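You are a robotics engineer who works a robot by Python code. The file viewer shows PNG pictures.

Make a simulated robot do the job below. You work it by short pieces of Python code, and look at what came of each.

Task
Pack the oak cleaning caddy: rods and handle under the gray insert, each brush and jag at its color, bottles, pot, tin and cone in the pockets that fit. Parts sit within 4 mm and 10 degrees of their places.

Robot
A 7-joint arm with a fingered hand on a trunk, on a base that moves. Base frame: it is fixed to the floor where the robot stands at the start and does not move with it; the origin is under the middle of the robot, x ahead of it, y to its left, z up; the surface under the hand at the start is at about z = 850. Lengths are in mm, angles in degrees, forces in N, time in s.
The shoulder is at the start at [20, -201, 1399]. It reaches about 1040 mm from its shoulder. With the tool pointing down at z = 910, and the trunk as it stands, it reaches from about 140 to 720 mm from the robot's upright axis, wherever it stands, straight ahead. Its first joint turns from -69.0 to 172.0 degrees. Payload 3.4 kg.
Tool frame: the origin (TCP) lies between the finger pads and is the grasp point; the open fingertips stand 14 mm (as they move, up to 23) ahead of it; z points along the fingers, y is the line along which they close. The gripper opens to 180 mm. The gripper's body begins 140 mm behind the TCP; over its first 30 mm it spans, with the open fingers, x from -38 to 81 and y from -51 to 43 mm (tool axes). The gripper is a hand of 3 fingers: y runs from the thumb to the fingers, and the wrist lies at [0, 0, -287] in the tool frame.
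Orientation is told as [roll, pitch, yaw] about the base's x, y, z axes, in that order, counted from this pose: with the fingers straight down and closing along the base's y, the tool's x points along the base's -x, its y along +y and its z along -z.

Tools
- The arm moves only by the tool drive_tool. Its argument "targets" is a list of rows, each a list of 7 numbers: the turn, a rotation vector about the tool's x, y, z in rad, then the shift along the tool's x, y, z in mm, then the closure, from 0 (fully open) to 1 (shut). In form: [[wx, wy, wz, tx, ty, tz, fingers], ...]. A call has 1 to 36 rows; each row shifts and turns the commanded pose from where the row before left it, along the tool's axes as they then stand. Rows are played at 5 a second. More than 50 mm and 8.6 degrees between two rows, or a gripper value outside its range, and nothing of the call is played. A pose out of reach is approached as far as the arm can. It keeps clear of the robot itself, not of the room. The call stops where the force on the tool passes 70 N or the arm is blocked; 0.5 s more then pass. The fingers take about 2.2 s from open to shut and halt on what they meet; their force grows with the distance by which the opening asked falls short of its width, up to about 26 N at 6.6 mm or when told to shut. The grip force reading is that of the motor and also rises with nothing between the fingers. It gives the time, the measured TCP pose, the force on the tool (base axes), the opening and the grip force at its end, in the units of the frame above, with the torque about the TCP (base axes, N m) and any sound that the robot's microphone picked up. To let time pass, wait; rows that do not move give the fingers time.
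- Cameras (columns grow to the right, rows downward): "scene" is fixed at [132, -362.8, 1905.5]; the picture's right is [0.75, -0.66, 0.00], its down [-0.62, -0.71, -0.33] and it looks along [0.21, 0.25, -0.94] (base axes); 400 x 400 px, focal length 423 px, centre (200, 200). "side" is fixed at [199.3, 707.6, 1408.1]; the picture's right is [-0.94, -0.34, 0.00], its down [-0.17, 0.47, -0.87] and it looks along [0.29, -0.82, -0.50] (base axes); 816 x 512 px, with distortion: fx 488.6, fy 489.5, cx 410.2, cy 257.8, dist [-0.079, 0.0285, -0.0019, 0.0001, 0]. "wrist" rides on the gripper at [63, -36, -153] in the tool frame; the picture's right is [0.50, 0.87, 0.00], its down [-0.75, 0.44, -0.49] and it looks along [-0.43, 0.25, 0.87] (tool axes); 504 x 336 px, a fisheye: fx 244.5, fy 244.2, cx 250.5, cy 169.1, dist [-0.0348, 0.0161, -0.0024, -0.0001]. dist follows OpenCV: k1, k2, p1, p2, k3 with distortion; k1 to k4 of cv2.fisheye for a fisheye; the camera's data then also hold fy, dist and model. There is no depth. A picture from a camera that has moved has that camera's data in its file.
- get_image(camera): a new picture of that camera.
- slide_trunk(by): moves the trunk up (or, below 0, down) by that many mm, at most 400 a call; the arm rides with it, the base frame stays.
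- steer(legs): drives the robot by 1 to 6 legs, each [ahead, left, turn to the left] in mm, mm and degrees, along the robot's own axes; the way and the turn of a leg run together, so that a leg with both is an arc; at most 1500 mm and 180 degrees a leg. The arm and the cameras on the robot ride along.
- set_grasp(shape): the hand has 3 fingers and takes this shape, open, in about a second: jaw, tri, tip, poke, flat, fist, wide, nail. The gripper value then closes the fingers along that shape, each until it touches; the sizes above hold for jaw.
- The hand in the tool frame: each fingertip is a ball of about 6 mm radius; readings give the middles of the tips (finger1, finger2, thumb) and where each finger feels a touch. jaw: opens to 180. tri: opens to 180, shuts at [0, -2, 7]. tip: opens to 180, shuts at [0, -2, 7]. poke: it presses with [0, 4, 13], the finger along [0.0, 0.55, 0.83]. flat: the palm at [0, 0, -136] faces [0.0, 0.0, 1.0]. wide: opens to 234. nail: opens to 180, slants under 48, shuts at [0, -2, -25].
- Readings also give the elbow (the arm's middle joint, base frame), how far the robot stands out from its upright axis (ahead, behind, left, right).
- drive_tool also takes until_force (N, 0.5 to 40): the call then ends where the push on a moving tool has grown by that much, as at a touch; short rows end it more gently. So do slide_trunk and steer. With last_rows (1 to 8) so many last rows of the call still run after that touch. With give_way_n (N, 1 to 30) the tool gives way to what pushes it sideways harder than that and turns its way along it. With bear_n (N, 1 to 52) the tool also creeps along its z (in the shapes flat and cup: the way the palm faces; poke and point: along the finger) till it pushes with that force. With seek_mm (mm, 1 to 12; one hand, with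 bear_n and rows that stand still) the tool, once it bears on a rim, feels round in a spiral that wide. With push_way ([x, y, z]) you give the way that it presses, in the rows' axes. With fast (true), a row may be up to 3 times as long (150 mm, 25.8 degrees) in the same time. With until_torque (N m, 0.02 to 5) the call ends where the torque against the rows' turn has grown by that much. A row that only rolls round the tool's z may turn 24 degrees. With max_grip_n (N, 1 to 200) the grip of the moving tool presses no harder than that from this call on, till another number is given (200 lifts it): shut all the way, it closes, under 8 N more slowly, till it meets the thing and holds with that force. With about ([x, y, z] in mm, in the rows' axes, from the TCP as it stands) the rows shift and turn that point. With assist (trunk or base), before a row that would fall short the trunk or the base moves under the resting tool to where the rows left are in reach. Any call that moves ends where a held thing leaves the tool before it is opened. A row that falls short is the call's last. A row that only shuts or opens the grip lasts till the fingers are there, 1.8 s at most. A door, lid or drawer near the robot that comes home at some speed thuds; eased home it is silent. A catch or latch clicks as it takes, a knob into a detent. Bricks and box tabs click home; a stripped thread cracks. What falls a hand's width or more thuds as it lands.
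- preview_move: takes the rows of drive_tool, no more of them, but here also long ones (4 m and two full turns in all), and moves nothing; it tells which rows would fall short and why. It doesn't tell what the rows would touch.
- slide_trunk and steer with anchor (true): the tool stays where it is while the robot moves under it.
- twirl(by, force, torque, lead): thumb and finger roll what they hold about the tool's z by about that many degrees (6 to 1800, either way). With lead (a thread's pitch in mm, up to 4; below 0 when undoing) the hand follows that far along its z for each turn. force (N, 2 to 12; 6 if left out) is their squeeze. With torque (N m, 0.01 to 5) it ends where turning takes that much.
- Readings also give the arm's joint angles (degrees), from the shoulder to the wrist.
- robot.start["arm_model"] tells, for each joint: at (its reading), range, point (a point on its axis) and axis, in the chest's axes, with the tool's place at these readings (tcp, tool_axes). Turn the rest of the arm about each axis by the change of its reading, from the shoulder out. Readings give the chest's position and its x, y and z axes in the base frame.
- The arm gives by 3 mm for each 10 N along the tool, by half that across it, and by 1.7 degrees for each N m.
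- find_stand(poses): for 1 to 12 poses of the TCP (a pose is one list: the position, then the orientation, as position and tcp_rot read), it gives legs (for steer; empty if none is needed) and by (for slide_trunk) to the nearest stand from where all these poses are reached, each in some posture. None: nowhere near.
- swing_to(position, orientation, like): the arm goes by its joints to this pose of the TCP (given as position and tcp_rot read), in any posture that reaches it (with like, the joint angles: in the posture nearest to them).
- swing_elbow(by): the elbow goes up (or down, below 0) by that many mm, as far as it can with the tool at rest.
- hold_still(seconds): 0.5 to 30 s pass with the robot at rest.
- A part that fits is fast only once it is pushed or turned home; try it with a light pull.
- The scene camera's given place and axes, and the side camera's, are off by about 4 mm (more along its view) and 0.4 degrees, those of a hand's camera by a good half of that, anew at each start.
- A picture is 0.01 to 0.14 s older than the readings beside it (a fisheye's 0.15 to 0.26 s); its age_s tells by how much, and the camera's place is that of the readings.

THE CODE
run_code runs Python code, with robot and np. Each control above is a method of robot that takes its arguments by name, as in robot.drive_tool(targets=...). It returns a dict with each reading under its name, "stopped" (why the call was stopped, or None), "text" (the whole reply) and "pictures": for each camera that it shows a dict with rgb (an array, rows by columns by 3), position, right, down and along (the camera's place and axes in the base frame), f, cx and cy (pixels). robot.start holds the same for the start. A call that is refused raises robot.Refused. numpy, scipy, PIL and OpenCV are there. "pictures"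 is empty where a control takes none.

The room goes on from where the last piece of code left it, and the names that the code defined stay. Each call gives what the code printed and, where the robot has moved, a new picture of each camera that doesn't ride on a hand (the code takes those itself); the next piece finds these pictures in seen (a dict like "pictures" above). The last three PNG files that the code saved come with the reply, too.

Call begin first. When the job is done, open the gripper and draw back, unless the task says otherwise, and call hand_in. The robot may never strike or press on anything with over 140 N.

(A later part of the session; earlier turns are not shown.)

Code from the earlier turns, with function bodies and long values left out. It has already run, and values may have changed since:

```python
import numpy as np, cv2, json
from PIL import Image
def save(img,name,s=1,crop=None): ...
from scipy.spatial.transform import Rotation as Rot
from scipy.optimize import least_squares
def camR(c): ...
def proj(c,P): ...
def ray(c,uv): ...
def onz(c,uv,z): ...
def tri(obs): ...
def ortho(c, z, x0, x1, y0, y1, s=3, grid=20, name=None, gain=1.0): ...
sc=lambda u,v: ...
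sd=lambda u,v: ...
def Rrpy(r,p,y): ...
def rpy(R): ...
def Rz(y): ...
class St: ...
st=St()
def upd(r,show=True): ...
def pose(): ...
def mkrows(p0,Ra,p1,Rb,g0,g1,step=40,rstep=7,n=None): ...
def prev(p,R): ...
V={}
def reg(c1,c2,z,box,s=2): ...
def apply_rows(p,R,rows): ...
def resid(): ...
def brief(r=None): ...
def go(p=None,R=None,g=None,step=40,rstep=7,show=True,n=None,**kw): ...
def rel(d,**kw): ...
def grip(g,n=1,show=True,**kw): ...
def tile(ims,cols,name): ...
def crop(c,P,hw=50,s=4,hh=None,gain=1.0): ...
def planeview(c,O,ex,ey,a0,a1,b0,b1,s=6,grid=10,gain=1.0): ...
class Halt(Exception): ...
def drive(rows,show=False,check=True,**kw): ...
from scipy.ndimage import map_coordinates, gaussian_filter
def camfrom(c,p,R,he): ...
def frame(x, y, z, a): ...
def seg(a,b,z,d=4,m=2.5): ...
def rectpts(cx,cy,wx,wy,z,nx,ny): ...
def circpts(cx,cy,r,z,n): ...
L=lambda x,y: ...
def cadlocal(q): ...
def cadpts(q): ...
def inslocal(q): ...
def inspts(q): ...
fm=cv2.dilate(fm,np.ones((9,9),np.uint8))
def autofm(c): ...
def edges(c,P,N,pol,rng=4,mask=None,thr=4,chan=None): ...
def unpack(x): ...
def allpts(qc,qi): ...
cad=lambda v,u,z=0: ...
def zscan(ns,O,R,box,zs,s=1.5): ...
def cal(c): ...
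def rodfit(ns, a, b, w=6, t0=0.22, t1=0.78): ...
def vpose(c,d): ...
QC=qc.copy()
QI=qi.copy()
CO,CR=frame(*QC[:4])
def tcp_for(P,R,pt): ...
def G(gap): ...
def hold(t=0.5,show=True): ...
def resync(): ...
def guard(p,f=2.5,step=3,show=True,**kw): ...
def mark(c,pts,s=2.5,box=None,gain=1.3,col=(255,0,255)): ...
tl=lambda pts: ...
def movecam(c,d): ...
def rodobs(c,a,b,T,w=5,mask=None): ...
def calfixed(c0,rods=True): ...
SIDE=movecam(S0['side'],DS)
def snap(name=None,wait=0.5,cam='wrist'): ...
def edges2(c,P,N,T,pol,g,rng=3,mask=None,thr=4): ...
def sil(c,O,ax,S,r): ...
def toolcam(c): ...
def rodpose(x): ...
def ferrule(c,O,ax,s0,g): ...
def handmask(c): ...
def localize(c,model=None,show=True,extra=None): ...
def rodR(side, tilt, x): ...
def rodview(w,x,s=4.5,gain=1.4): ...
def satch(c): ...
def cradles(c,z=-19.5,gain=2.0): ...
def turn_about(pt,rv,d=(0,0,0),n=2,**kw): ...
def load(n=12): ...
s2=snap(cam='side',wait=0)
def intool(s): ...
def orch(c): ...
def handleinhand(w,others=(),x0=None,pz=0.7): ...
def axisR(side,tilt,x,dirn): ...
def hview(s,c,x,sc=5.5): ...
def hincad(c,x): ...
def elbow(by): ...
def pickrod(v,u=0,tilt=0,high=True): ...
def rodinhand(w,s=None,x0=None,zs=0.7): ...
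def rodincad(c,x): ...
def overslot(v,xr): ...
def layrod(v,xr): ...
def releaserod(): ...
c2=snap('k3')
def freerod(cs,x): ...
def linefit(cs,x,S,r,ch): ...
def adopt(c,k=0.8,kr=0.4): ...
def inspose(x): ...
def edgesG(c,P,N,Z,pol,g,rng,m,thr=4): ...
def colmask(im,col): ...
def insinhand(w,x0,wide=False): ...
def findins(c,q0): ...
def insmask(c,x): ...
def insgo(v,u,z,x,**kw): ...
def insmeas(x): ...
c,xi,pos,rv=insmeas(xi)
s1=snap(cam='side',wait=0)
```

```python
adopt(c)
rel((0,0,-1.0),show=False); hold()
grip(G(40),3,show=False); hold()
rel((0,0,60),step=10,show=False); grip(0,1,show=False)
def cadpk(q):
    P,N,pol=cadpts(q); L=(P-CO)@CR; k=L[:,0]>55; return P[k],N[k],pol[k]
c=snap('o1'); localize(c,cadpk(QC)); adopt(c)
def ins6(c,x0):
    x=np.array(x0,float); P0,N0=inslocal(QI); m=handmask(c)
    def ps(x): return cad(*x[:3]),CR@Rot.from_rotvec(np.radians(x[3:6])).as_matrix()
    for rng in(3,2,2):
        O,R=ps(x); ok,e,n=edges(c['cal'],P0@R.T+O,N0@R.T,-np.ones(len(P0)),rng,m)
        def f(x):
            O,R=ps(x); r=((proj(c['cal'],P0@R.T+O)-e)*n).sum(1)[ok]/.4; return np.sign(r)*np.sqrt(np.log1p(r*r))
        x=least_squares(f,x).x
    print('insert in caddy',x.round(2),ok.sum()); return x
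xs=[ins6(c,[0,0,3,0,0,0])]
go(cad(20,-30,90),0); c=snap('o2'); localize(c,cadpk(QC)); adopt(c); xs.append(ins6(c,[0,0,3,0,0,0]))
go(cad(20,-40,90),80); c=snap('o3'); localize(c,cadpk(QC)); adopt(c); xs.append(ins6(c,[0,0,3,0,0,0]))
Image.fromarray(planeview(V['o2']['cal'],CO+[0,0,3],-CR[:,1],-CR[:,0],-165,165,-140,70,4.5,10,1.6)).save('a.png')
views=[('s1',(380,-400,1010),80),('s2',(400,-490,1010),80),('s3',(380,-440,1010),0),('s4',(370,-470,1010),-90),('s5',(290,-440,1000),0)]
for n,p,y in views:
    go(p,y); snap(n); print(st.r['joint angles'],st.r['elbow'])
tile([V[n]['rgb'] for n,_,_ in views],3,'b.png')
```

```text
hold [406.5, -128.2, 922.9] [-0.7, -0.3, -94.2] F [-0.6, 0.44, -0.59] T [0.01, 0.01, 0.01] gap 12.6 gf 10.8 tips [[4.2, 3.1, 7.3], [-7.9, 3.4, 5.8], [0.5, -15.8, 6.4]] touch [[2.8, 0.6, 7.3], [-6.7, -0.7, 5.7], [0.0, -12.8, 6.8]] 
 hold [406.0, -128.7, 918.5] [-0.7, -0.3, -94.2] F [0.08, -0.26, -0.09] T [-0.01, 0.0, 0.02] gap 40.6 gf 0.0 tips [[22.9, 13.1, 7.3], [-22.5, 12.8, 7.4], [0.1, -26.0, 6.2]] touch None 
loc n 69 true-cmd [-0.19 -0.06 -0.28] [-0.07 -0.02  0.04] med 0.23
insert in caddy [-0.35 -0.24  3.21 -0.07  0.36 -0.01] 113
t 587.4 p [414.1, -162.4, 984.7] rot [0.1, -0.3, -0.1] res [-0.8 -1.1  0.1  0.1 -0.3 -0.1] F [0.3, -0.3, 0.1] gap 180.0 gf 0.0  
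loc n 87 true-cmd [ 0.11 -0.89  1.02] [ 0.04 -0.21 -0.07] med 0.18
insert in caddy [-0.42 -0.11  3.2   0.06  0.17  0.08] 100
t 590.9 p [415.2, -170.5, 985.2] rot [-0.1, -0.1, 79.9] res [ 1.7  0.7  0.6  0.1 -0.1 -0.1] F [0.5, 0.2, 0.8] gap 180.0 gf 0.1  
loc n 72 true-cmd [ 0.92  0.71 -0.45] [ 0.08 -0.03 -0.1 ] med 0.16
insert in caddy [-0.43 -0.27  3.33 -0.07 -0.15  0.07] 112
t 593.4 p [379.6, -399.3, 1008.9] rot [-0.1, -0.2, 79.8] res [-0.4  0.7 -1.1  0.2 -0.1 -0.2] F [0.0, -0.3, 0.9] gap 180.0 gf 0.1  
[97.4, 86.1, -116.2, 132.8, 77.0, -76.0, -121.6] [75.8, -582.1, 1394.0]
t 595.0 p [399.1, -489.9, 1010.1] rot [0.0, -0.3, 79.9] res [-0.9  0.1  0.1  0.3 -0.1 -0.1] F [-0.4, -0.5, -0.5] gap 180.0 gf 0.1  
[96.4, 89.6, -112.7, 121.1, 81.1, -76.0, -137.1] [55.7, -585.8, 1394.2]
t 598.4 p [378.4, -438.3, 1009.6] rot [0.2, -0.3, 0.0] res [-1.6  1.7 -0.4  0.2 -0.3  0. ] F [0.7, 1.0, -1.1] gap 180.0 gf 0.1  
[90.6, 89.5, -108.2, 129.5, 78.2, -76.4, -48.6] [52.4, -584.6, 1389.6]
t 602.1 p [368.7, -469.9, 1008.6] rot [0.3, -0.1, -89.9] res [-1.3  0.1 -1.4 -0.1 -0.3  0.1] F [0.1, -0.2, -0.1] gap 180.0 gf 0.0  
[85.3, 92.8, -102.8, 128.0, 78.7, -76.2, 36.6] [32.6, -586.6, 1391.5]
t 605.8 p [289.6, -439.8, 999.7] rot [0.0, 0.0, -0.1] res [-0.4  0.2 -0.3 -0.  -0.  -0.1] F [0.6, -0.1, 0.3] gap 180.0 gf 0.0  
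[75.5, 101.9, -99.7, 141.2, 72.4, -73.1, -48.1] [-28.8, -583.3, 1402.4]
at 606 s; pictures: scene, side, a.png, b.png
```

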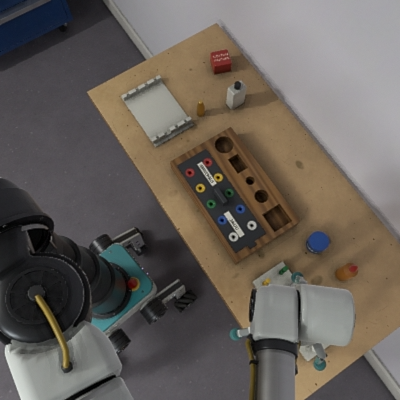

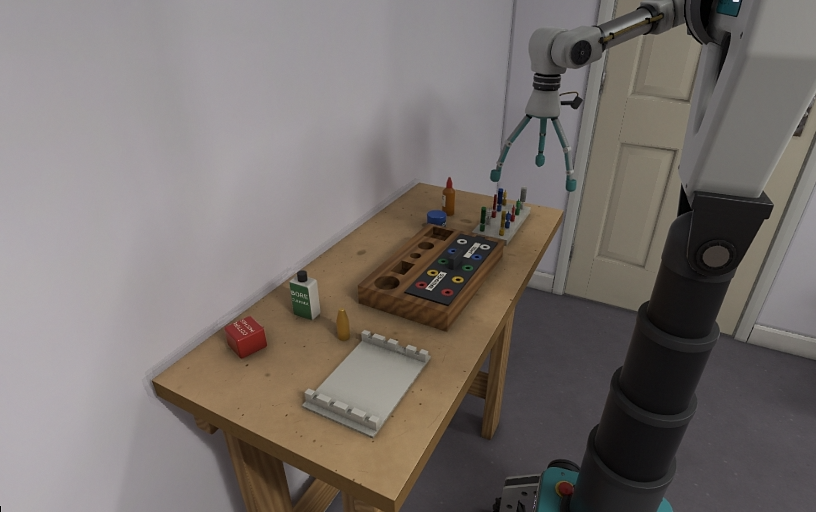

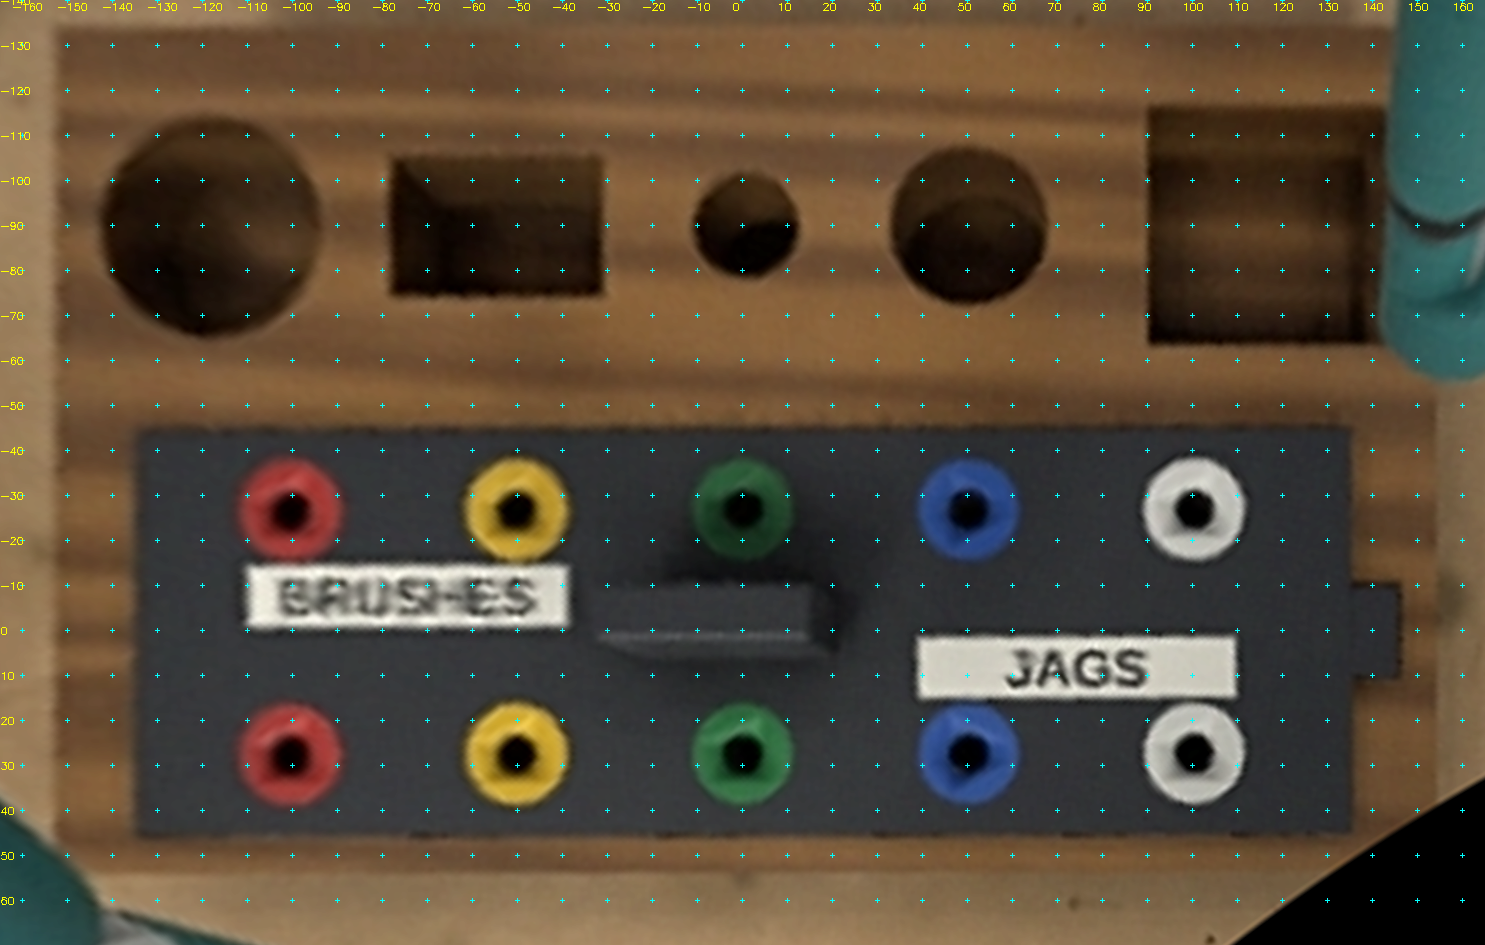

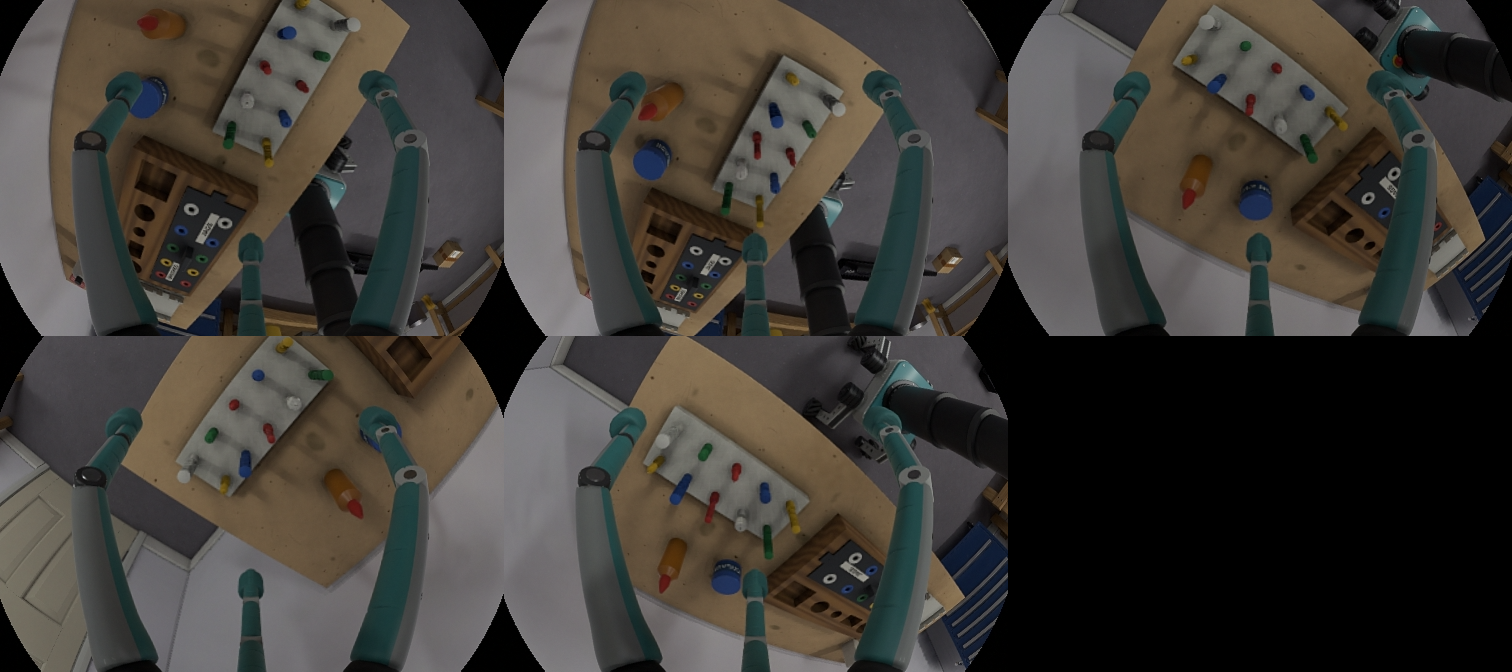

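```python
xi_=np.mean(xs,0); print(xi_)
p=cad(*xi_[:3]); QI2=QI.copy(); QI2[:4]=[*p,QC[3]+xi_[5]]; IO,IR=frame(*QI2[:4])
def model2():
    a=cadpk(QC); b=inspts(QI2); return [np.concatenate([u,v]) for u,v in zip(a,b)]
MOD=model2()
def Rlook(az,tilt):
    # camera looks towards azimuth az (deg), tool tilted that way by tilt
    k=np.array([-np.sin(np.radians(az)),np.cos(np.radians(az)),0]); return Rot.from_rotvec(-np.radians(tilt)*k).as_matrix()@Rz(az-30)
for n,p,az,t in [('s6',(345,-450,990),-8,25),('s7',(400,-450,1000),172-60,0),('s8',(400,-450,990),172,25)]:
    try:
        go(p,Rlook(az,t),rstep=6); snap(n); print(st.r['joint angles'],st.r['elbow'])
    except Halt as e: print(e)
SO,SR=frame(358,-448,860,-8)
print(zscan(['s1','s2','s3','s4','s5'],SO,SR,(-120,120,-55,55),np.arange(-8,12,.5)))
save(V['s6']['rgb'],'a.png',5,(120,20,390,230))
if 's8' in V: save(V['s8']['rgb'],'b.png',5,(120,20,390,230))
```

```text
[-0.4022922  -0.20691396  3.24791915 -0.02717808  0.12710097  0.04680714]
t 609.3 p [344.5, -451.4, 988.9] rot [13.2, -21.3, -40.6] res [-0.5 -1.4 -1.1  0.2  0.1 -0.1] F [-1.0, 0.9, 0.2] gap 180.0 gf 0.0  
[76.3, 109.2, -115.8, 144.1, 34.7, -50.3, 2.5] [-80.4, -573.3, 1393.4]
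t 614.6 p [400.9, -449.5, 999.3] rot [-0.3, -0.1, 82.1] res [ 0.9  0.5 -0.7  0.1 -0.3  0.1] F [-0.1, 0.4, 0.9] gap 180.0 gf 0.0  
[68.8, 87.6, -84.4, 125.6, 79.5, -77.7, -132.9] [66.4, -584.2, 1368.5]
would fall short: row 7, 8, 9, 10, 11 (row 7: joint 7 at its end (1 is at the shoulder); short by 1.0 mm and 6.0 degrees; another posture of the arm reaches the last pose; with assist the robot looks for a place from which the rows are in reach)
fingertips at the last pose, as now bent (base frame): [[429.0, -538.0, 962.0], [311.0, -437.0, 1023.0], [452.0, -372.0, 962.0]]
(np.float64(7.0), 0.42)
at 615 s; pictures: scene, side, a.png
```

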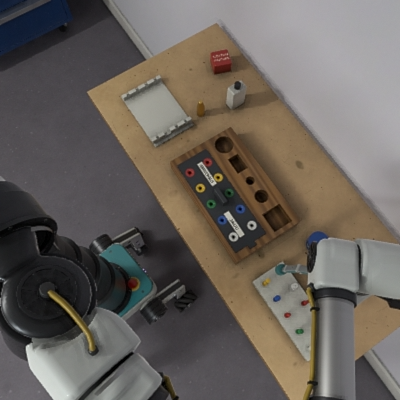

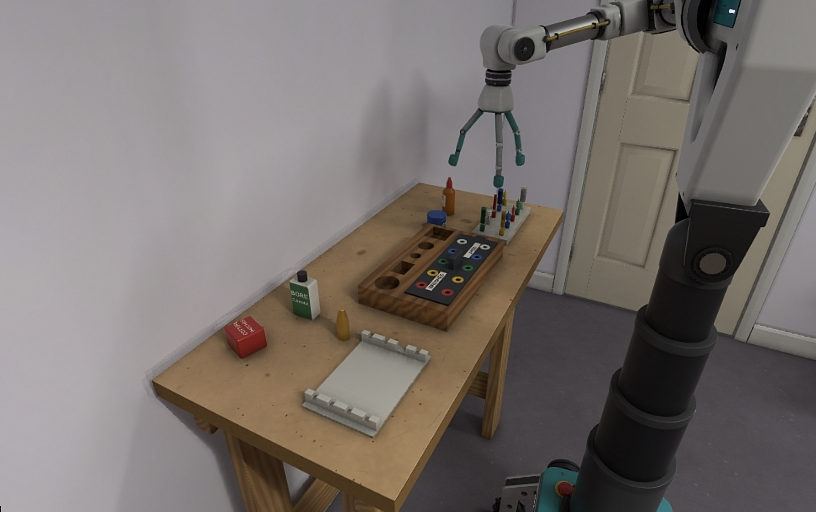

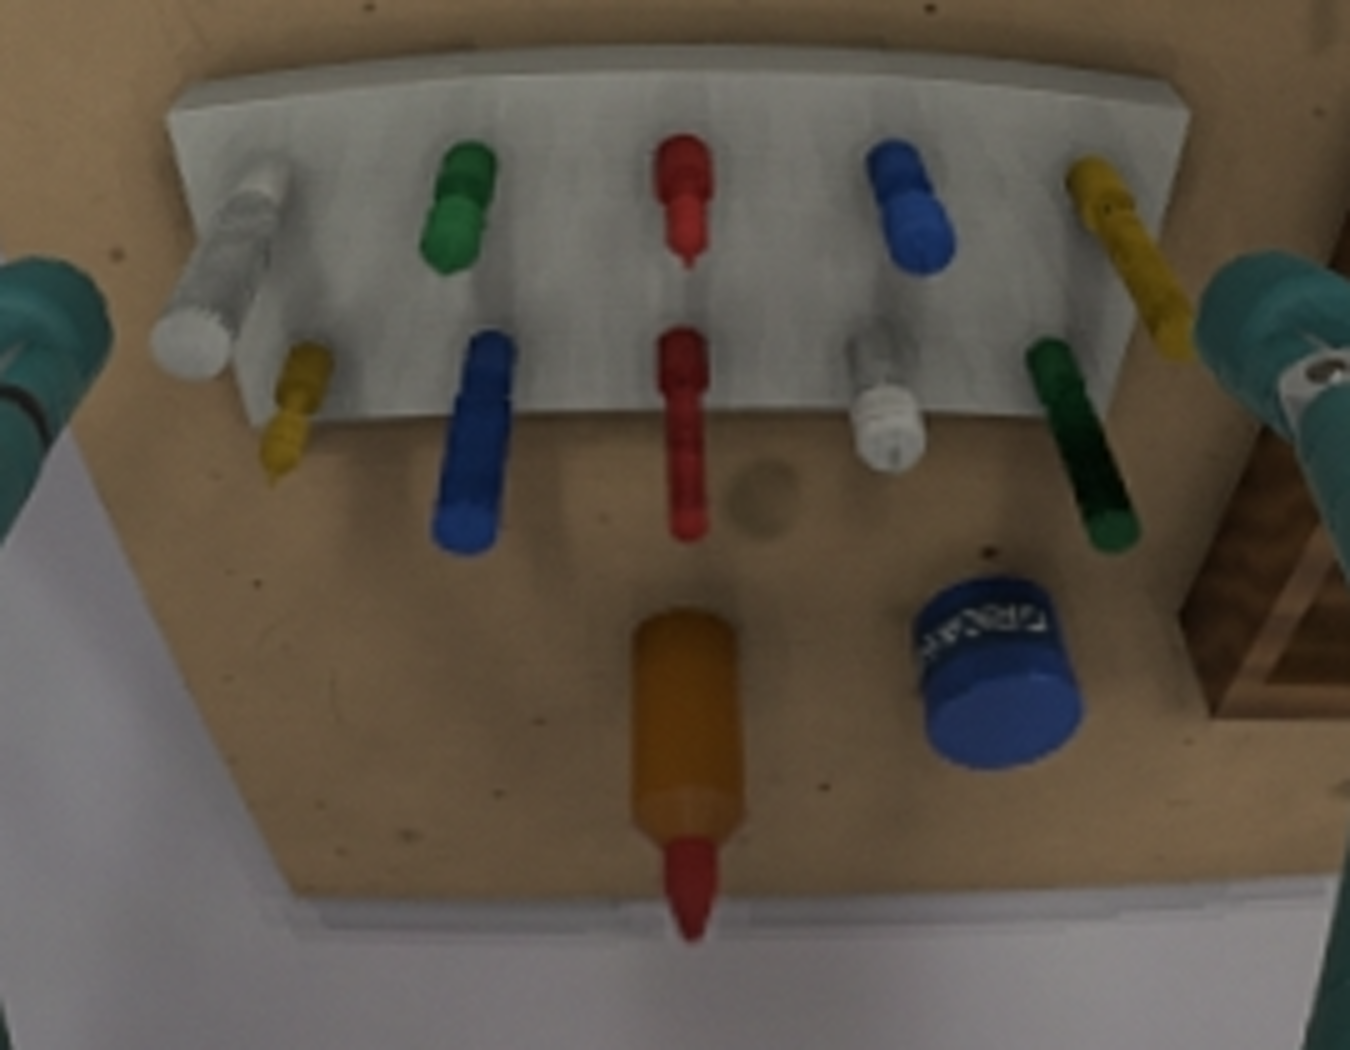

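```python
sn=['s1','s2','s3','s4','s5','s6','s7']
def rectfit(cs,q,pol,rngs=(6,4,3,2),mask=True,ch=None):
    q=np.array(q,float)
    def pts(q):
        P,N=rectpts(0,0,q[4],q[5],0,10,20); O,R=frame(*q[:4]); return P@R.T+O,N@R.T
    for rng in rngs:
        P,N=pts(q); ob=[edges(c['cal'],P,N,pol*np.ones(len(P)),rng,fm,3,chan=ch(c) if ch else None) for c in cs]
        def f(q):
            P,N=pts(q); out=[]
            for c,(ok,e,n) in zip(cs,ob):
                far=((P-c['cal']['position'])*N).sum(1)>0
                r=((proj(c['cal'],P)-e)*n).sum(1)[ok&far]/.5; out.append(np.sign(r)*np.sqrt(np.log1p(r*r)))
            return np.concatenate(out)
        so=least_squares(f,q); q=so.x
    print(q.round(2),len(so.fun),np.median(np.abs(so.fun)).round(2)); return q
Image.fromarray(np.vstack([planeview(V[n]['cal'],SO+[0,0,4],-SR[:,1],-SR[:,0],-125,125,-60,60,4,10,1.5) for n in('s3','s4','s7')])).save('a.png')
```

```text
at 615 s; pictures: a.png
```

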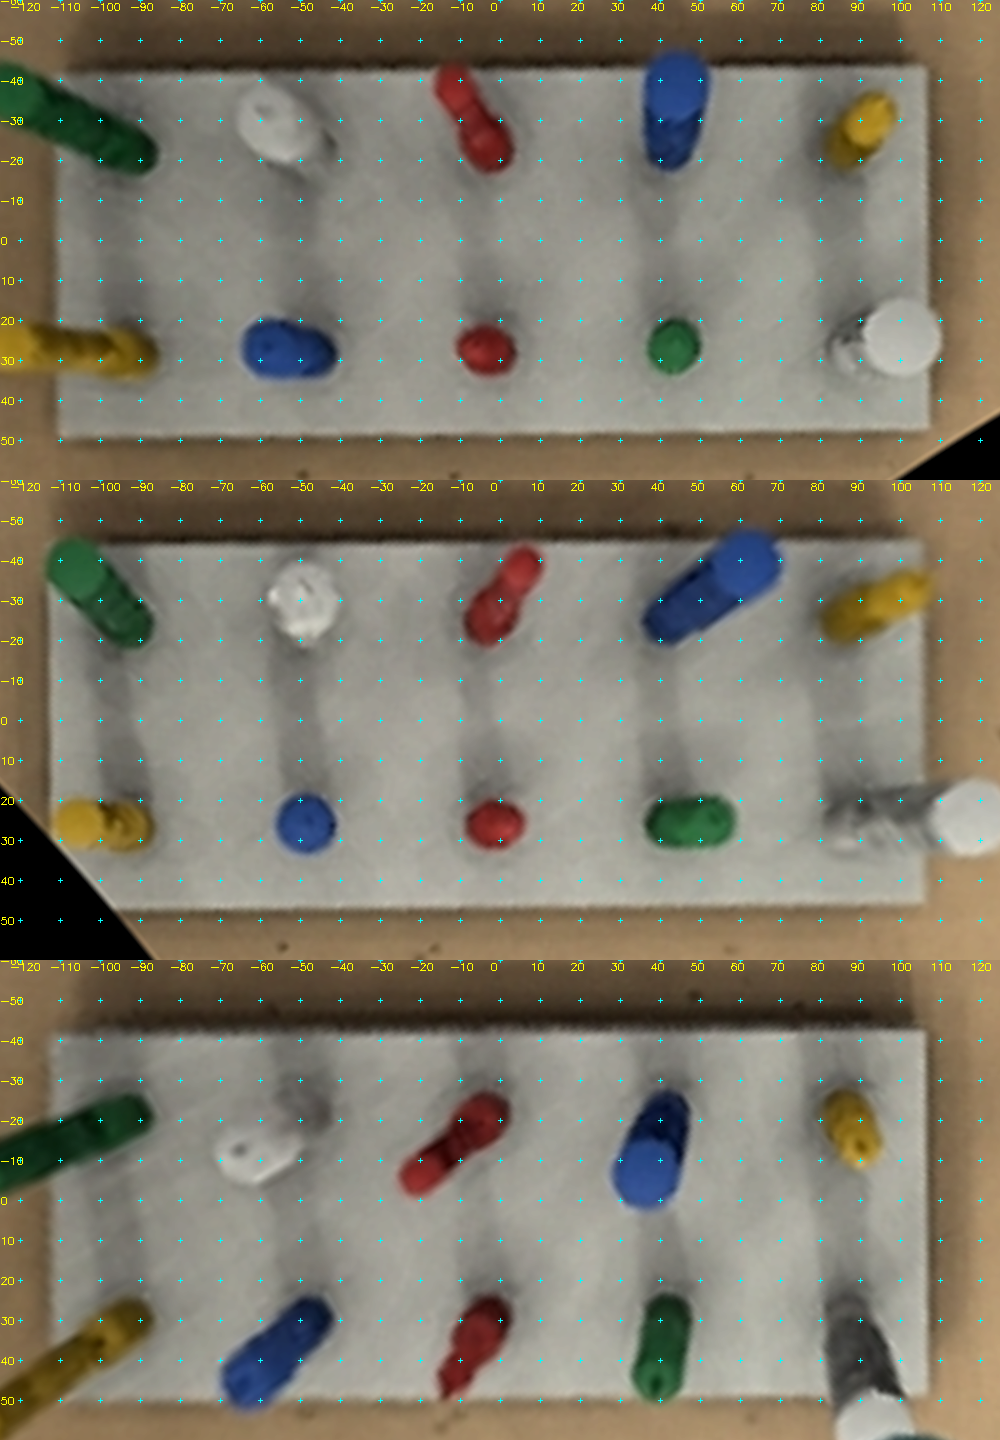

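```python
def bch(c): return gaussian_filter(c['rgb'][...,2].astype(float),.5)
p=SO+SR@[-2.5,2.5,4]
QS=rectfit([V[n] for n in sn],[*p,-7.8,91,218],-1,ch=bch)
SO,SR=frame(*QS[:4])
ITEMS={'yellow brush':(-25,90),'blue jag':(-25,45),'red jag':(-25,0),'green jag':(-25,-45),'white brush':(-25,-90),'green brush':(25,90),'white jag':(25,45),'red brush':(25,0),'blue brush':(25,-45),'yellow jag':(25,-90)}
def profile(c,P,z0=-5,z1=90,hw=14,s=5.5,gain=1.7,ax=None):
    c=c.get('cal',c); ax=np.array([0,0,1.]) if ax is None else ax; n=np.cross(P-c['position'],ax); n/=np.linalg.norm(n)
    return planeview(c,P,n,-ax,-hw,hw,-z1,-z0,s,10,gain)
tile([profile(c,SO+SR@[*ITEMS[k],0]) for c in (V['s6'],SIDE) for k in ITEMS],10,'a.png')
tile([profile(V[n],SO+SR@[*ITEMS[k],0]) for n in('s2','s5') for k in ITEMS],10,'b.png')
for n in('s6','s2','s5'): print(SR.T@(V[n]['cal']['position']-SO))
```

```text
[ 355.77 -444.89  865.78   -7.49   91.45  217.21] 275 0.7
[-143.44543625   -5.63839196  234.34582487]
[  83.43277473 -105.05623078  300.66491927]
[-125.13328086  -48.9429153   290.46497661]
at 615 s; pictures: a.png, b.png
```

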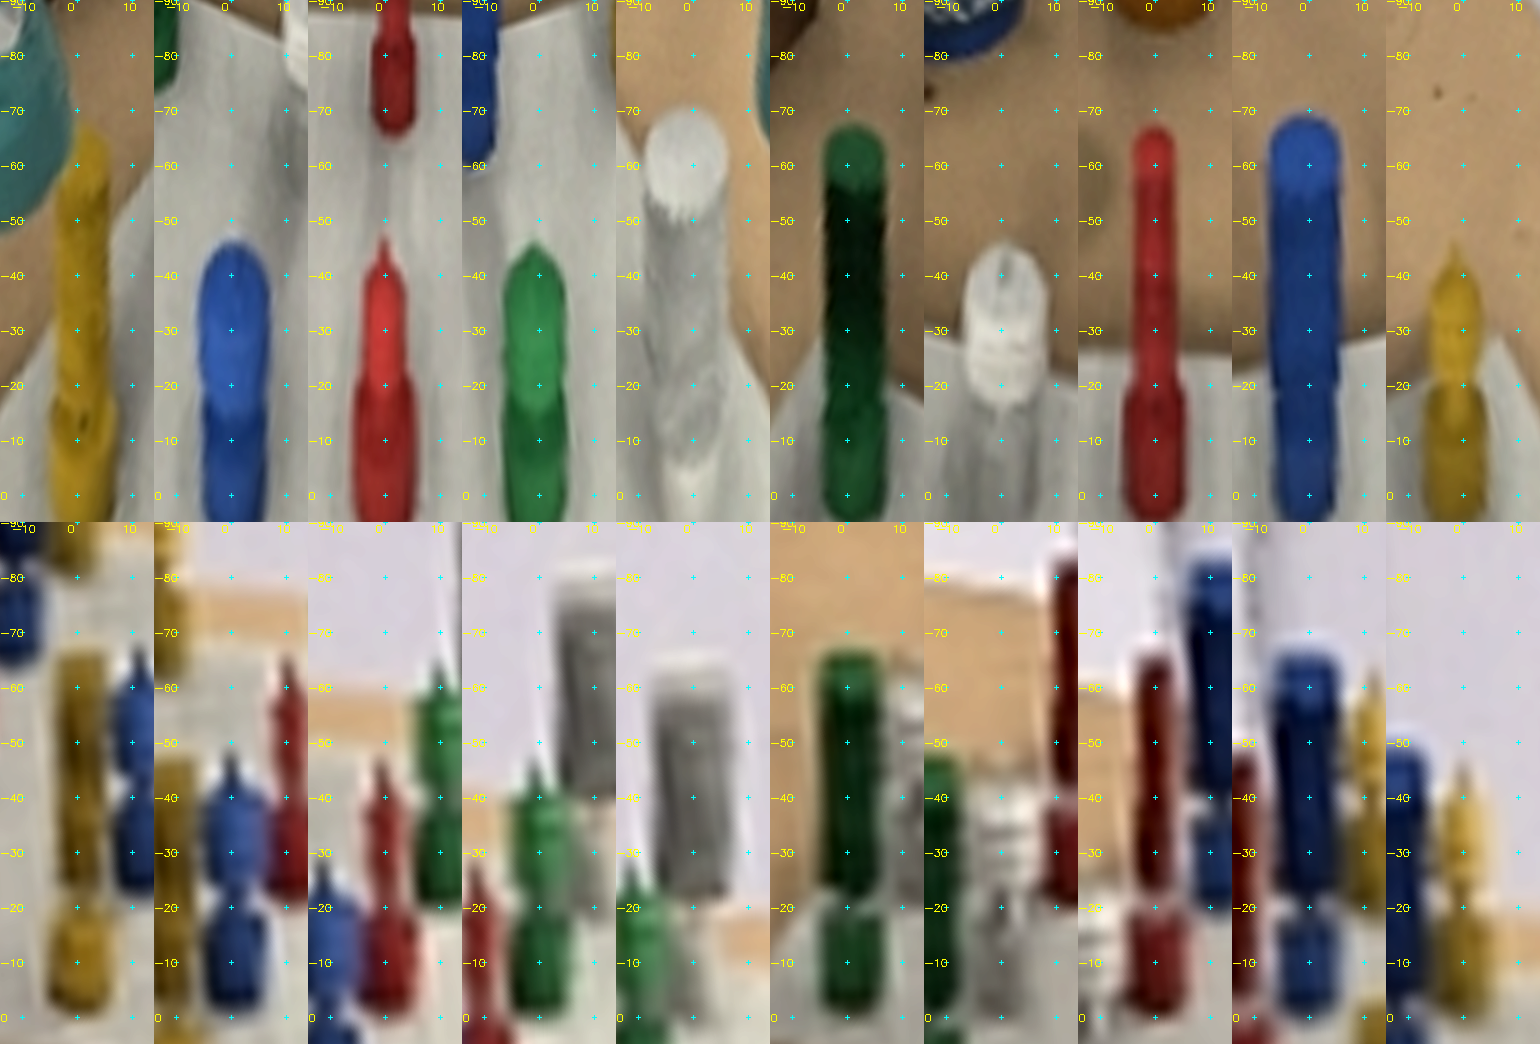

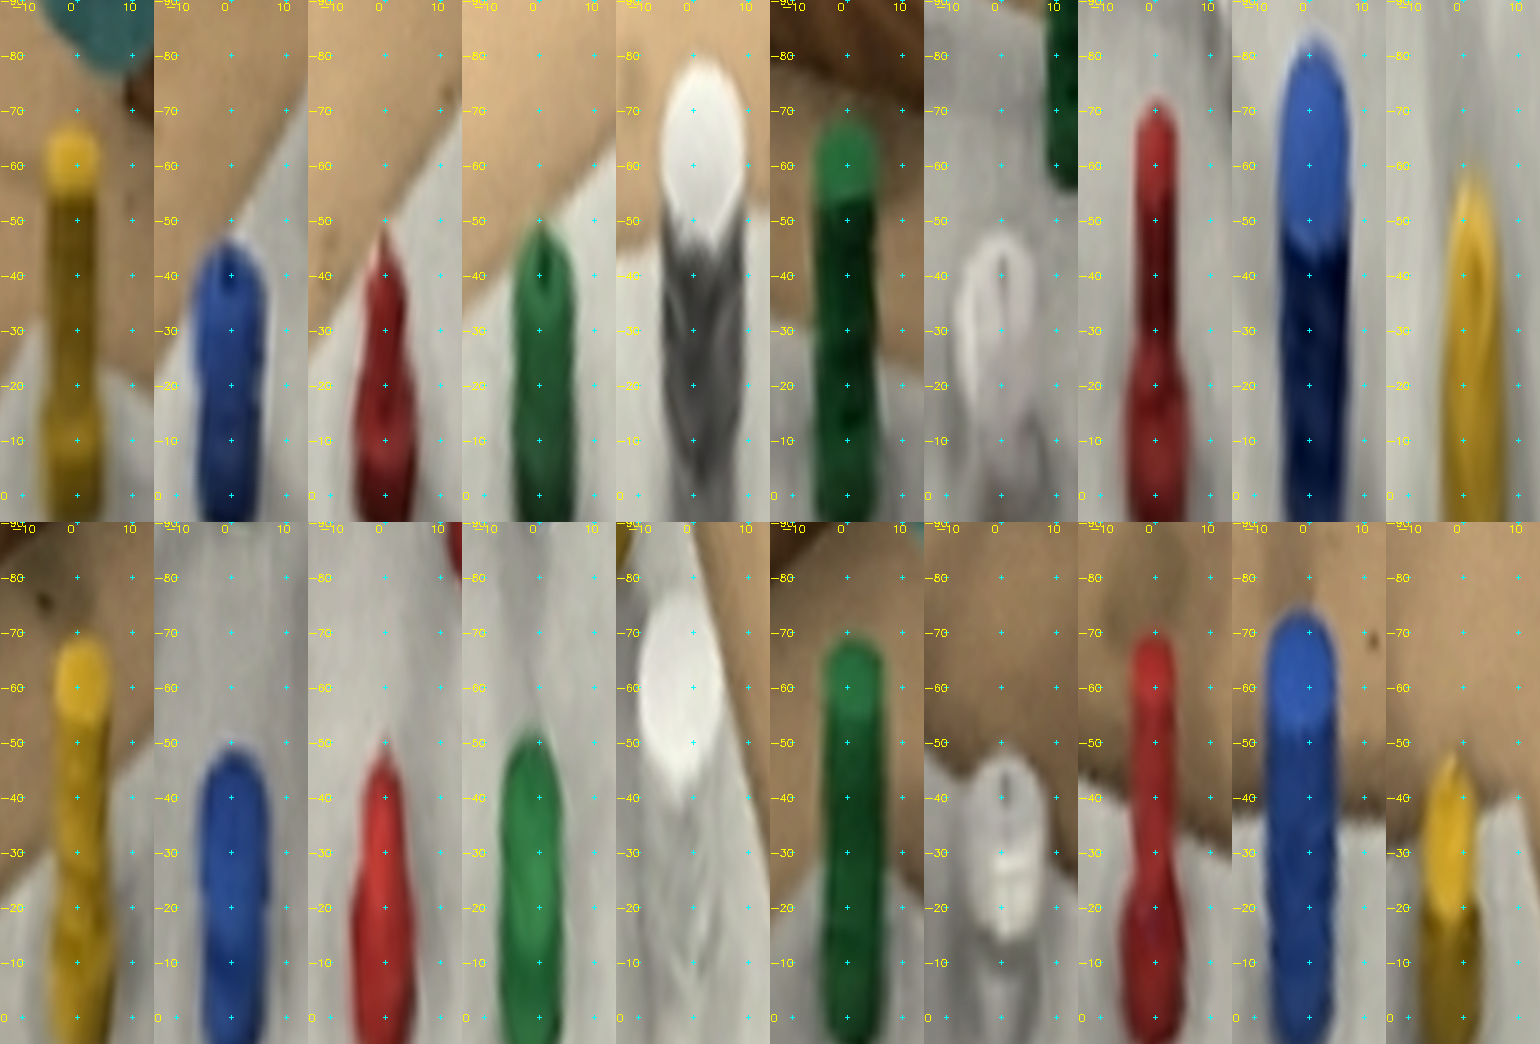

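```python
DIA={'red':7,'yellow':9,'green':11,'blue':13,'white':15}
def chan(c,col):
    im=gaussian_filter(c['rgb'].astype(float),(.5,.5,0)); R,G_,B=im[...,0],im[...,1],im[...,2]; m=(R+G_+B)/3+15
    return {'red':100*(R-G_)/m,'yellow':100*((R+G_)/2-B)/m,'green':100*(G_-R)/m,'blue':100*(B-R)/m,'white':(R+G_+B)/3}[col]
def itemS(k):
    col,ty=k.split(); S=np.r_[np.linspace(3,13,5),np.linspace(26,57,12) if ty=='brush' else np.linspace(25,34,4)]
    return S,np.where(S<20,5.5,DIA[col]/2)
def itemfit(k,cs,P0,pxy=2.0,pt=1.5,show=True):
    col=k.split()[0]; S,r=itemS(k); x=np.zeros(5)
    def ps(x):
        ax=np.array([np.tan(np.radians(x[2])),np.tan(np.radians(x[3])),1]); return P0+[x[0],x[1],0],ax/np.linalg.norm(ax)
    for rng in(3,2,1.5):
        O,ax=ps(x); ob=[edges2(c['cal'],*sil(c['cal'],O,ax,S,r+x[4]),0 if col=='white' else -1,chan(c,col),rng,autofm(c) if col!='green' or 1 else None,3) for c in cs]
        def f(x):
            O,ax=ps(x); out=[x[:2]/pxy,x[2:4]/pt,[x[4]/.5]]
            for c,(ok,e,n) in zip(cs,ob):
                q=((proj(c['cal'],sil(c['cal'],O,ax,S,r+x[4])[0])-e)*n).sum(1)[ok]/.5; out.append(.6*np.sign(q)*np.sqrt(np.log1p(q*q)))
            return np.concatenate(out)
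        x=least_squares(f,x).x
    if show: print(k,x.round(2),[int(o[0].sum()) for o in ob])
    return ps(x)
def standpts(q=None):
    q=QS if q is None else q
    P,N=rectpts(0,0,q[4],q[5],0,10,20); O,R=frame(*q[:4]); return P@R.T+O,N@R.T
AX={k:itemfit(k,[V[n] for n in sn],SO+SR@[*ITEMS[k],0]) for k in ITEMS}
for k in AX: print(k,(SR.T@(AX[k][0]+AX[k][1]*10-SO)).round(1),(SR.T@(AX[k][0]+AX[k][1]*30-SO)).round(1))
```

```text
yellow brush [-0.36 -1.79 -0.38 -0.11 -0.2 ] [34, 34, 34, 18, 34, 30, 34]
blue jag [-1.05 -0.87  0.81 -0.64 -0.43] [18, 18, 18, 18, 18, 18, 18]
red jag [-0.2   0.08 -0.16 -0.25 -0.16] [17, 18, 18, 14, 18, 18, 18]
green jag [ 1.78  0.05 -2.16  0.18 -0.53] [18, 18, 9, 18, 18, 18, 18]
white brush [ 1.46  0.9  -0.96  0.56 -0.13] [29, 33, 25, 22, 27, 30, 30]
green brush [ 0.   -1.58 -0.18 -0.46 -0.63] [1, 0, 34, 34, 34, 20, 0]
white jag [-0.85 -1.5  -0.41 -0.05 -0.45] [13, 11, 16, 17, 18, 18, 9]
red brush [ 0.1  -0.14 -0.4  -0.15 -0.27] [26, 34, 34, 22, 34, 34, 34]
blue brush [ 1.05  0.42 -0.35  0.06 -0.63] [34, 34, 33, 34, 34, 34, 34]
yellow jag [0.79 1.58 0.23 0.49 0.04] [9, 18, 16, 18, 18, 18, 18]
yellow brush [-25.2  88.2  10. ] [-25.3  88.1  30. ]
blue jag [-25.8  43.9  10. ] [-25.5  43.7  30. ]
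red jag [-25.2   0.   10. ] [-25.3  -0.1  30. ]
green jag [-23.6 -44.7  10. ] [-24.4 -44.8  30. ]
white brush [-23.9 -88.8  10. ] [-24.2 -88.7  30. ]
green brush [25.2 88.4 10. ] [25.1 88.2 30. ]
white jag [24.3 43.4 10. ] [24.1 43.4 30. ]
red brush [25.  -0.2 10. ] [24.9 -0.2 30. ]
blue brush [ 25.9 -44.4  10. ] [ 25.8 -44.4  30. ]
yellow jag [ 25.6 -88.2  10. ] [ 25.7 -88.1  30. ]
at 615 s; pictures: none, as the robot has not moved
```

```python
YAW=-98.4; TIP=np.array([0,0,7.0])
def GZ(k): return 32.0 if 'brush' in k else 29.5
def pickitem(k,force=8):
    col=k.split()[0]; O,ax=AX[k]; P=O+ax*GZ(k); R=Rz(YAW); T=tcp_for(P,R,TIP); gap=DIA[col]+15
    z=max(st.cp[2],985)
    if st.cp[2]<984: go([st.cp[0],st.cp[1],985],show=False)
    y0=rpy(st.cR)[2]
    if abs(y0-YAW)>150: go(None,(y0+YAW)/2,show=False)
    go([T[0],T[1],985],R,g=G(gap),show=False); grip(G(gap),1,show=False)
    go(T+[0,0,44 if 'brush' in k else 32],show=False)
    c=snap('pk'); O2,ax2=itemfit(k,[c],O,1.5,.3); S,r=itemS(k)
    im=mark(c,sil(c['cal'],O,ax,S,r)[0],3,(170,40,340,210),1.7)
    if np.linalg.norm(O2-O)>2.5: Image.fromarray(im).save('a.png'); raise Halt('moved?')
    if guard(T,1.8,3.5): Image.fromarray(im).save('a.png'); raise Halt('touch')
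    grip(1.0,1,max_grip_n=force,show=False); hold(0.8,False); r=hold(0.6)
    F=np.array(r['mean force']); c1=snap(wait=0)
    if r['finger_gap']<DIA[col]-4: raise Halt('no grip')
    s=guard(st.cp+[0,0,22],4.0,2.5); r=hold()
    if s: raise Halt('stuck')
    c2=snap('held',wait=0)
    return [im,mark(c1,[P],3,(170,40,340,210),1.7),mark(c2,[st.cp+st.cR@[0,0,7+GZ(k)+z] for z in(0,10)],3,(170,40,340,210),1.7)]
k='yellow brush'
ims=pickitem(k); tile(ims,3,'a.png')
go([st.cp[0],st.cp[1],1000],step=15); s1=snap(cam='side'); c=snap('held',wait=0)
tile([profile(s1,st.cp+st.cR@[0,0,7+32],-25,70,14,8),profile(c,st.cp+st.cR@[0,0,7+32],-25,70,14,8)],2,'b.png')
```

```text
yellow brush [ 0.49  0.14  0.04 -0.   -0.31] [34]
 guard free cp [ 342.1 -354.2  904.8] left 0.0 F [0.0, 0.4, -0.8] touch None
 hold [341.4, -354.7, 902.6] [0.2, -0.1, -98.4] F [0.64, -0.66, -0.14] T [0.01, 0.01, -0.01] gap 8.8 gf 8.0 tips [[7.2, 4.0, 7.6], [-5.9, 4.6, 7.1], [0.6, -9.7, 5.4]] touch [[4.8, 1.2, 6.6], [-3.0, 0.9, 6.8], [1.1, -6.6, 6.4]] 
 guard free cp [ 342.1 -354.2  926.8] left 0.0 F [-1.0, 0.3, -0.2] touch [[5.2, 0.5, 6.9], [-3.8, -0.1, 6.8], [0.8, -6.3, 6.7]]
 hold [341.6, -354.6, 924.1] [0.1, 0.0, -98.4] F [-0.05, -0.11, -0.22] T [-0.01, 0.02, 0.02] gap 7.9 gf 7.8 tips [[7.9, 3.8, 7.2], [-6.7, 2.3, 7.3], [0.7, -11.7, 6.7]] touch [[4.6, 1.4, 7.2], [-3.3, -0.3, 7.5], [0.5, -7.3, 6.8]] 
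t 633.8 p [341.9, -354.5, 999.4] rot [0.2, 0.0, -98.4] res [-0.2 -0.3 -0.6 -0.  -0.2 -0. ] F [0.2, -0.2, 0.5] gap 8.1 gf 7.7  {'touch': [[5.1, 0.5, 7.2], [-3.1, -0.3, 6.9], [0.3, -7.5, 5.8]]}
at 634 s; pictures: scene, side, a.png, b.png
```

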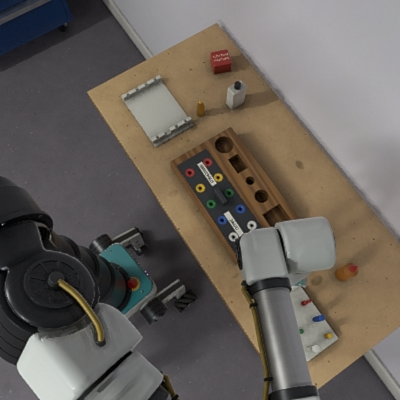

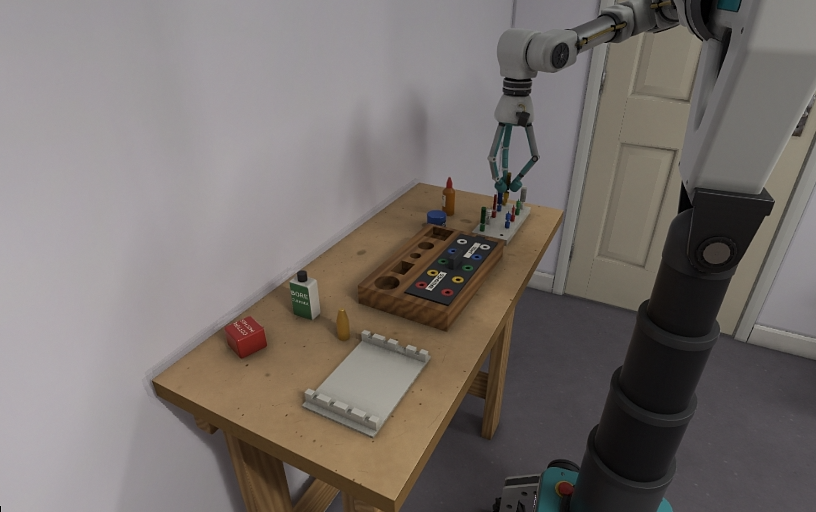

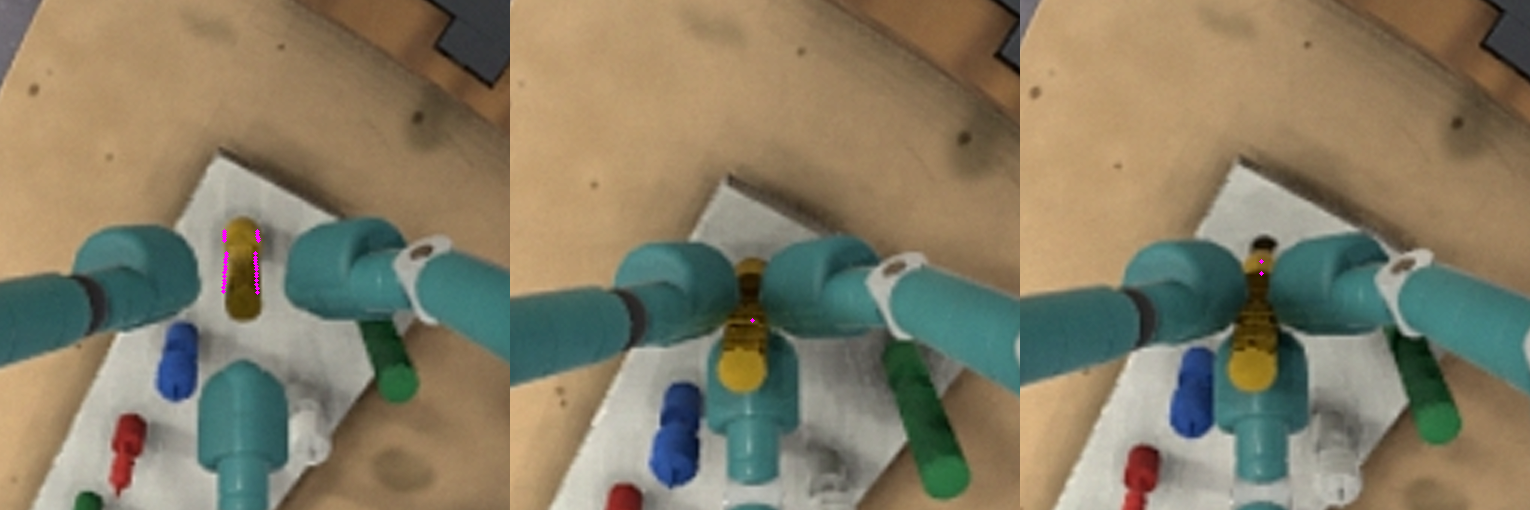

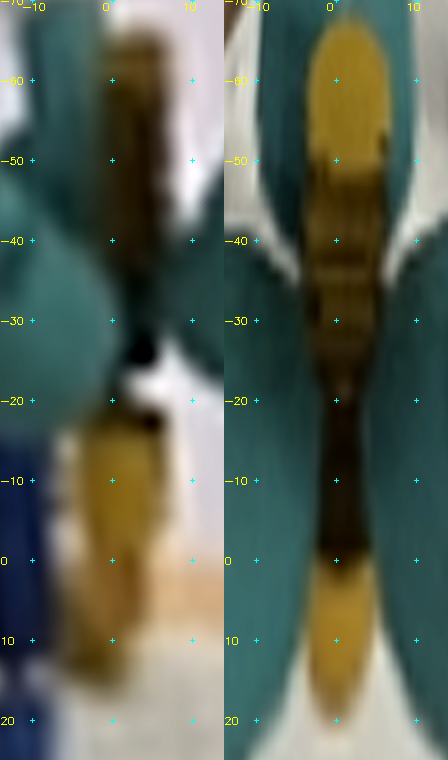

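```python
go((350,-100,1020),step=25,show=False)
go((370,240,1090),step=25)
s1=snap('st1',cam='side'); c=snap('st1w',wait=0)
go(None,-40); s2=snap('st2',cam='side'); c2=snap('st2w',wait=0)
tile([profile(q,q['cp']+q['cR']@[0,0,7+32],-25,70,14,9) for q in(s1,s2,c,c2)],4,'b.png')
print(s1['cal']['position']-st.cp)
go(None,YAW,show=False); go((400,-60,1000),step=25)
```

```text
Traceback (most recent call last):
  File "code85", line 2, in <module>
    go((350,-100,1020),step=25,show=False)
    ~~^^^^^^^^^^^^^^^^^^^^^^^^^^^^^^^^^^^^
  File "code7", line 33, in go
    r=drive(mkrows(st.cp,st.cR,p,R,st.g,g1,step,rstep,n),**kw)
  File "code11", line 12, in drive
    if not tx.startswith('every row'): raise Halt(tx)
                                       ^^^^^^^^^^^^^^
Halt: would fall short: row 3, 4, 5, 6, 7, 8, 9, 10, 11 (row 3: joint 4 at its end (1 is at the shoulder); short by 12.0 mm and 0.0 degrees; another posture of the arm reaches the last pose; with assist the robot looks for a place from which the rows are in reach)
fingertips at the last pose, as now bent (base frame): [[354.0, -92.0, 1011.0], [351.0, -106.0, 1011.0], [338.0, -98.0, 1011.0]]
at 634 s; pictures: scene, side
```

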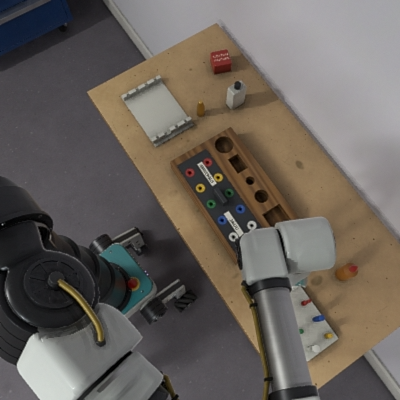

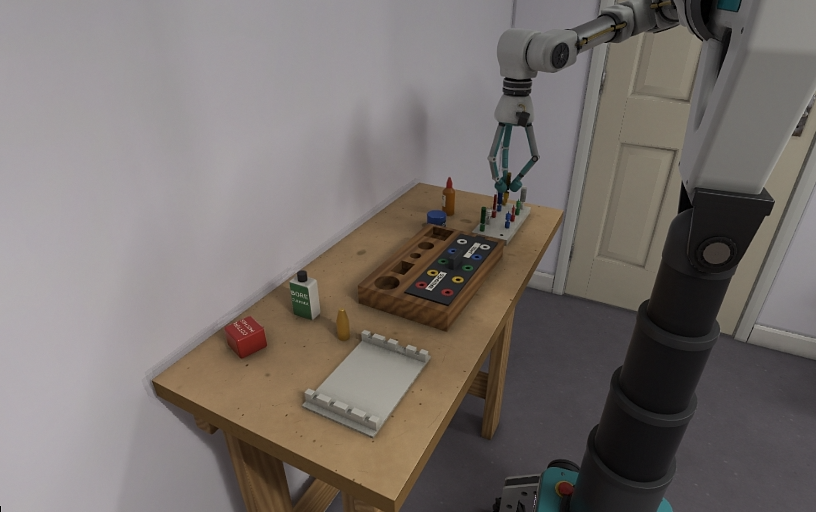

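```python
import inspect
print(st.cp,rpy(st.cR),st.g)
print(st.r['text'])
```

```text
[ 342.13282162 -354.24420221 1000.        ] [  0.   -0.  -98.4] 1.0
t: 634.3
position: [342.0, -354.6, 999.4]
tcp_rot: [0.1, 0.0, -98.4]
force: [0.2, 0.1, -0.6]
mean force: [0.12, 0.35, 0.15]
torque: [0.01, 0.01, -0.02]
finger_gap: 8.1
grip_force: 7.9
shape: jaw
fingertips: [[7.9, 3.8, 7.2], [-6.7, 2.3, 7.3], [0.7, -11.7, 6.7]]
touch: [[5.0, 1.3, 7.5], [-3.0, 0.6, 7.1], [0.5, -6.8, 6.1]]
joint angles: [53.2, 86.3, -75.8, 141.3, 70.3, -78.1, 65.2]
elbow: [69.3, -581.0, 1372.7]
trunk travel left (down, up): [-505.0, 38.0]
robot x, y, heading: [-1.2, 1.6, 0.1]
stands out: [392.0, 256.0, 236.0, 663.0]
chest position: [1.6, -8.0, 1400.4]
chest axes: [[1.0, 0.0, -0.0022], [0.0, 1.0, 0.0056], [0.0022, -0.0056, 1.0]]
at 634 s; pictures: none, as the robot has not moved
```

```python
go([430,-354,1010],show=False); go([440,0,1020],show=False); go([400,260,1060])
s1=snap('ys',0.6,'side'); w1=snap('yw',0)
p,R=vpose(s1,np.zeros(6))
P=p+R@np.array([0.5,-1.5,7+32])
ims=[profile(s1,P,-25,80,25,7,1.5),profile(w1,P,-25,80,25,7,1.5)]
tile(ims,2,'a.png')
```

```text
t 641.6 p [398.9, 257.9, 1059.6] rot [0.2, 0.1, -98.5] res [-1.1 -2.1 -0.4  0.1 -0.2 -0.1] F [-0.6, 0.6, -0.6] gap 7.7 gf 8.1  {'touch': [[5.3, 1.2, 6.9], [-2.7, 0.1, 7.4], [1.2, -7.2, 5.2]]}
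at 642 s; pictures: scene, side, a.png
```

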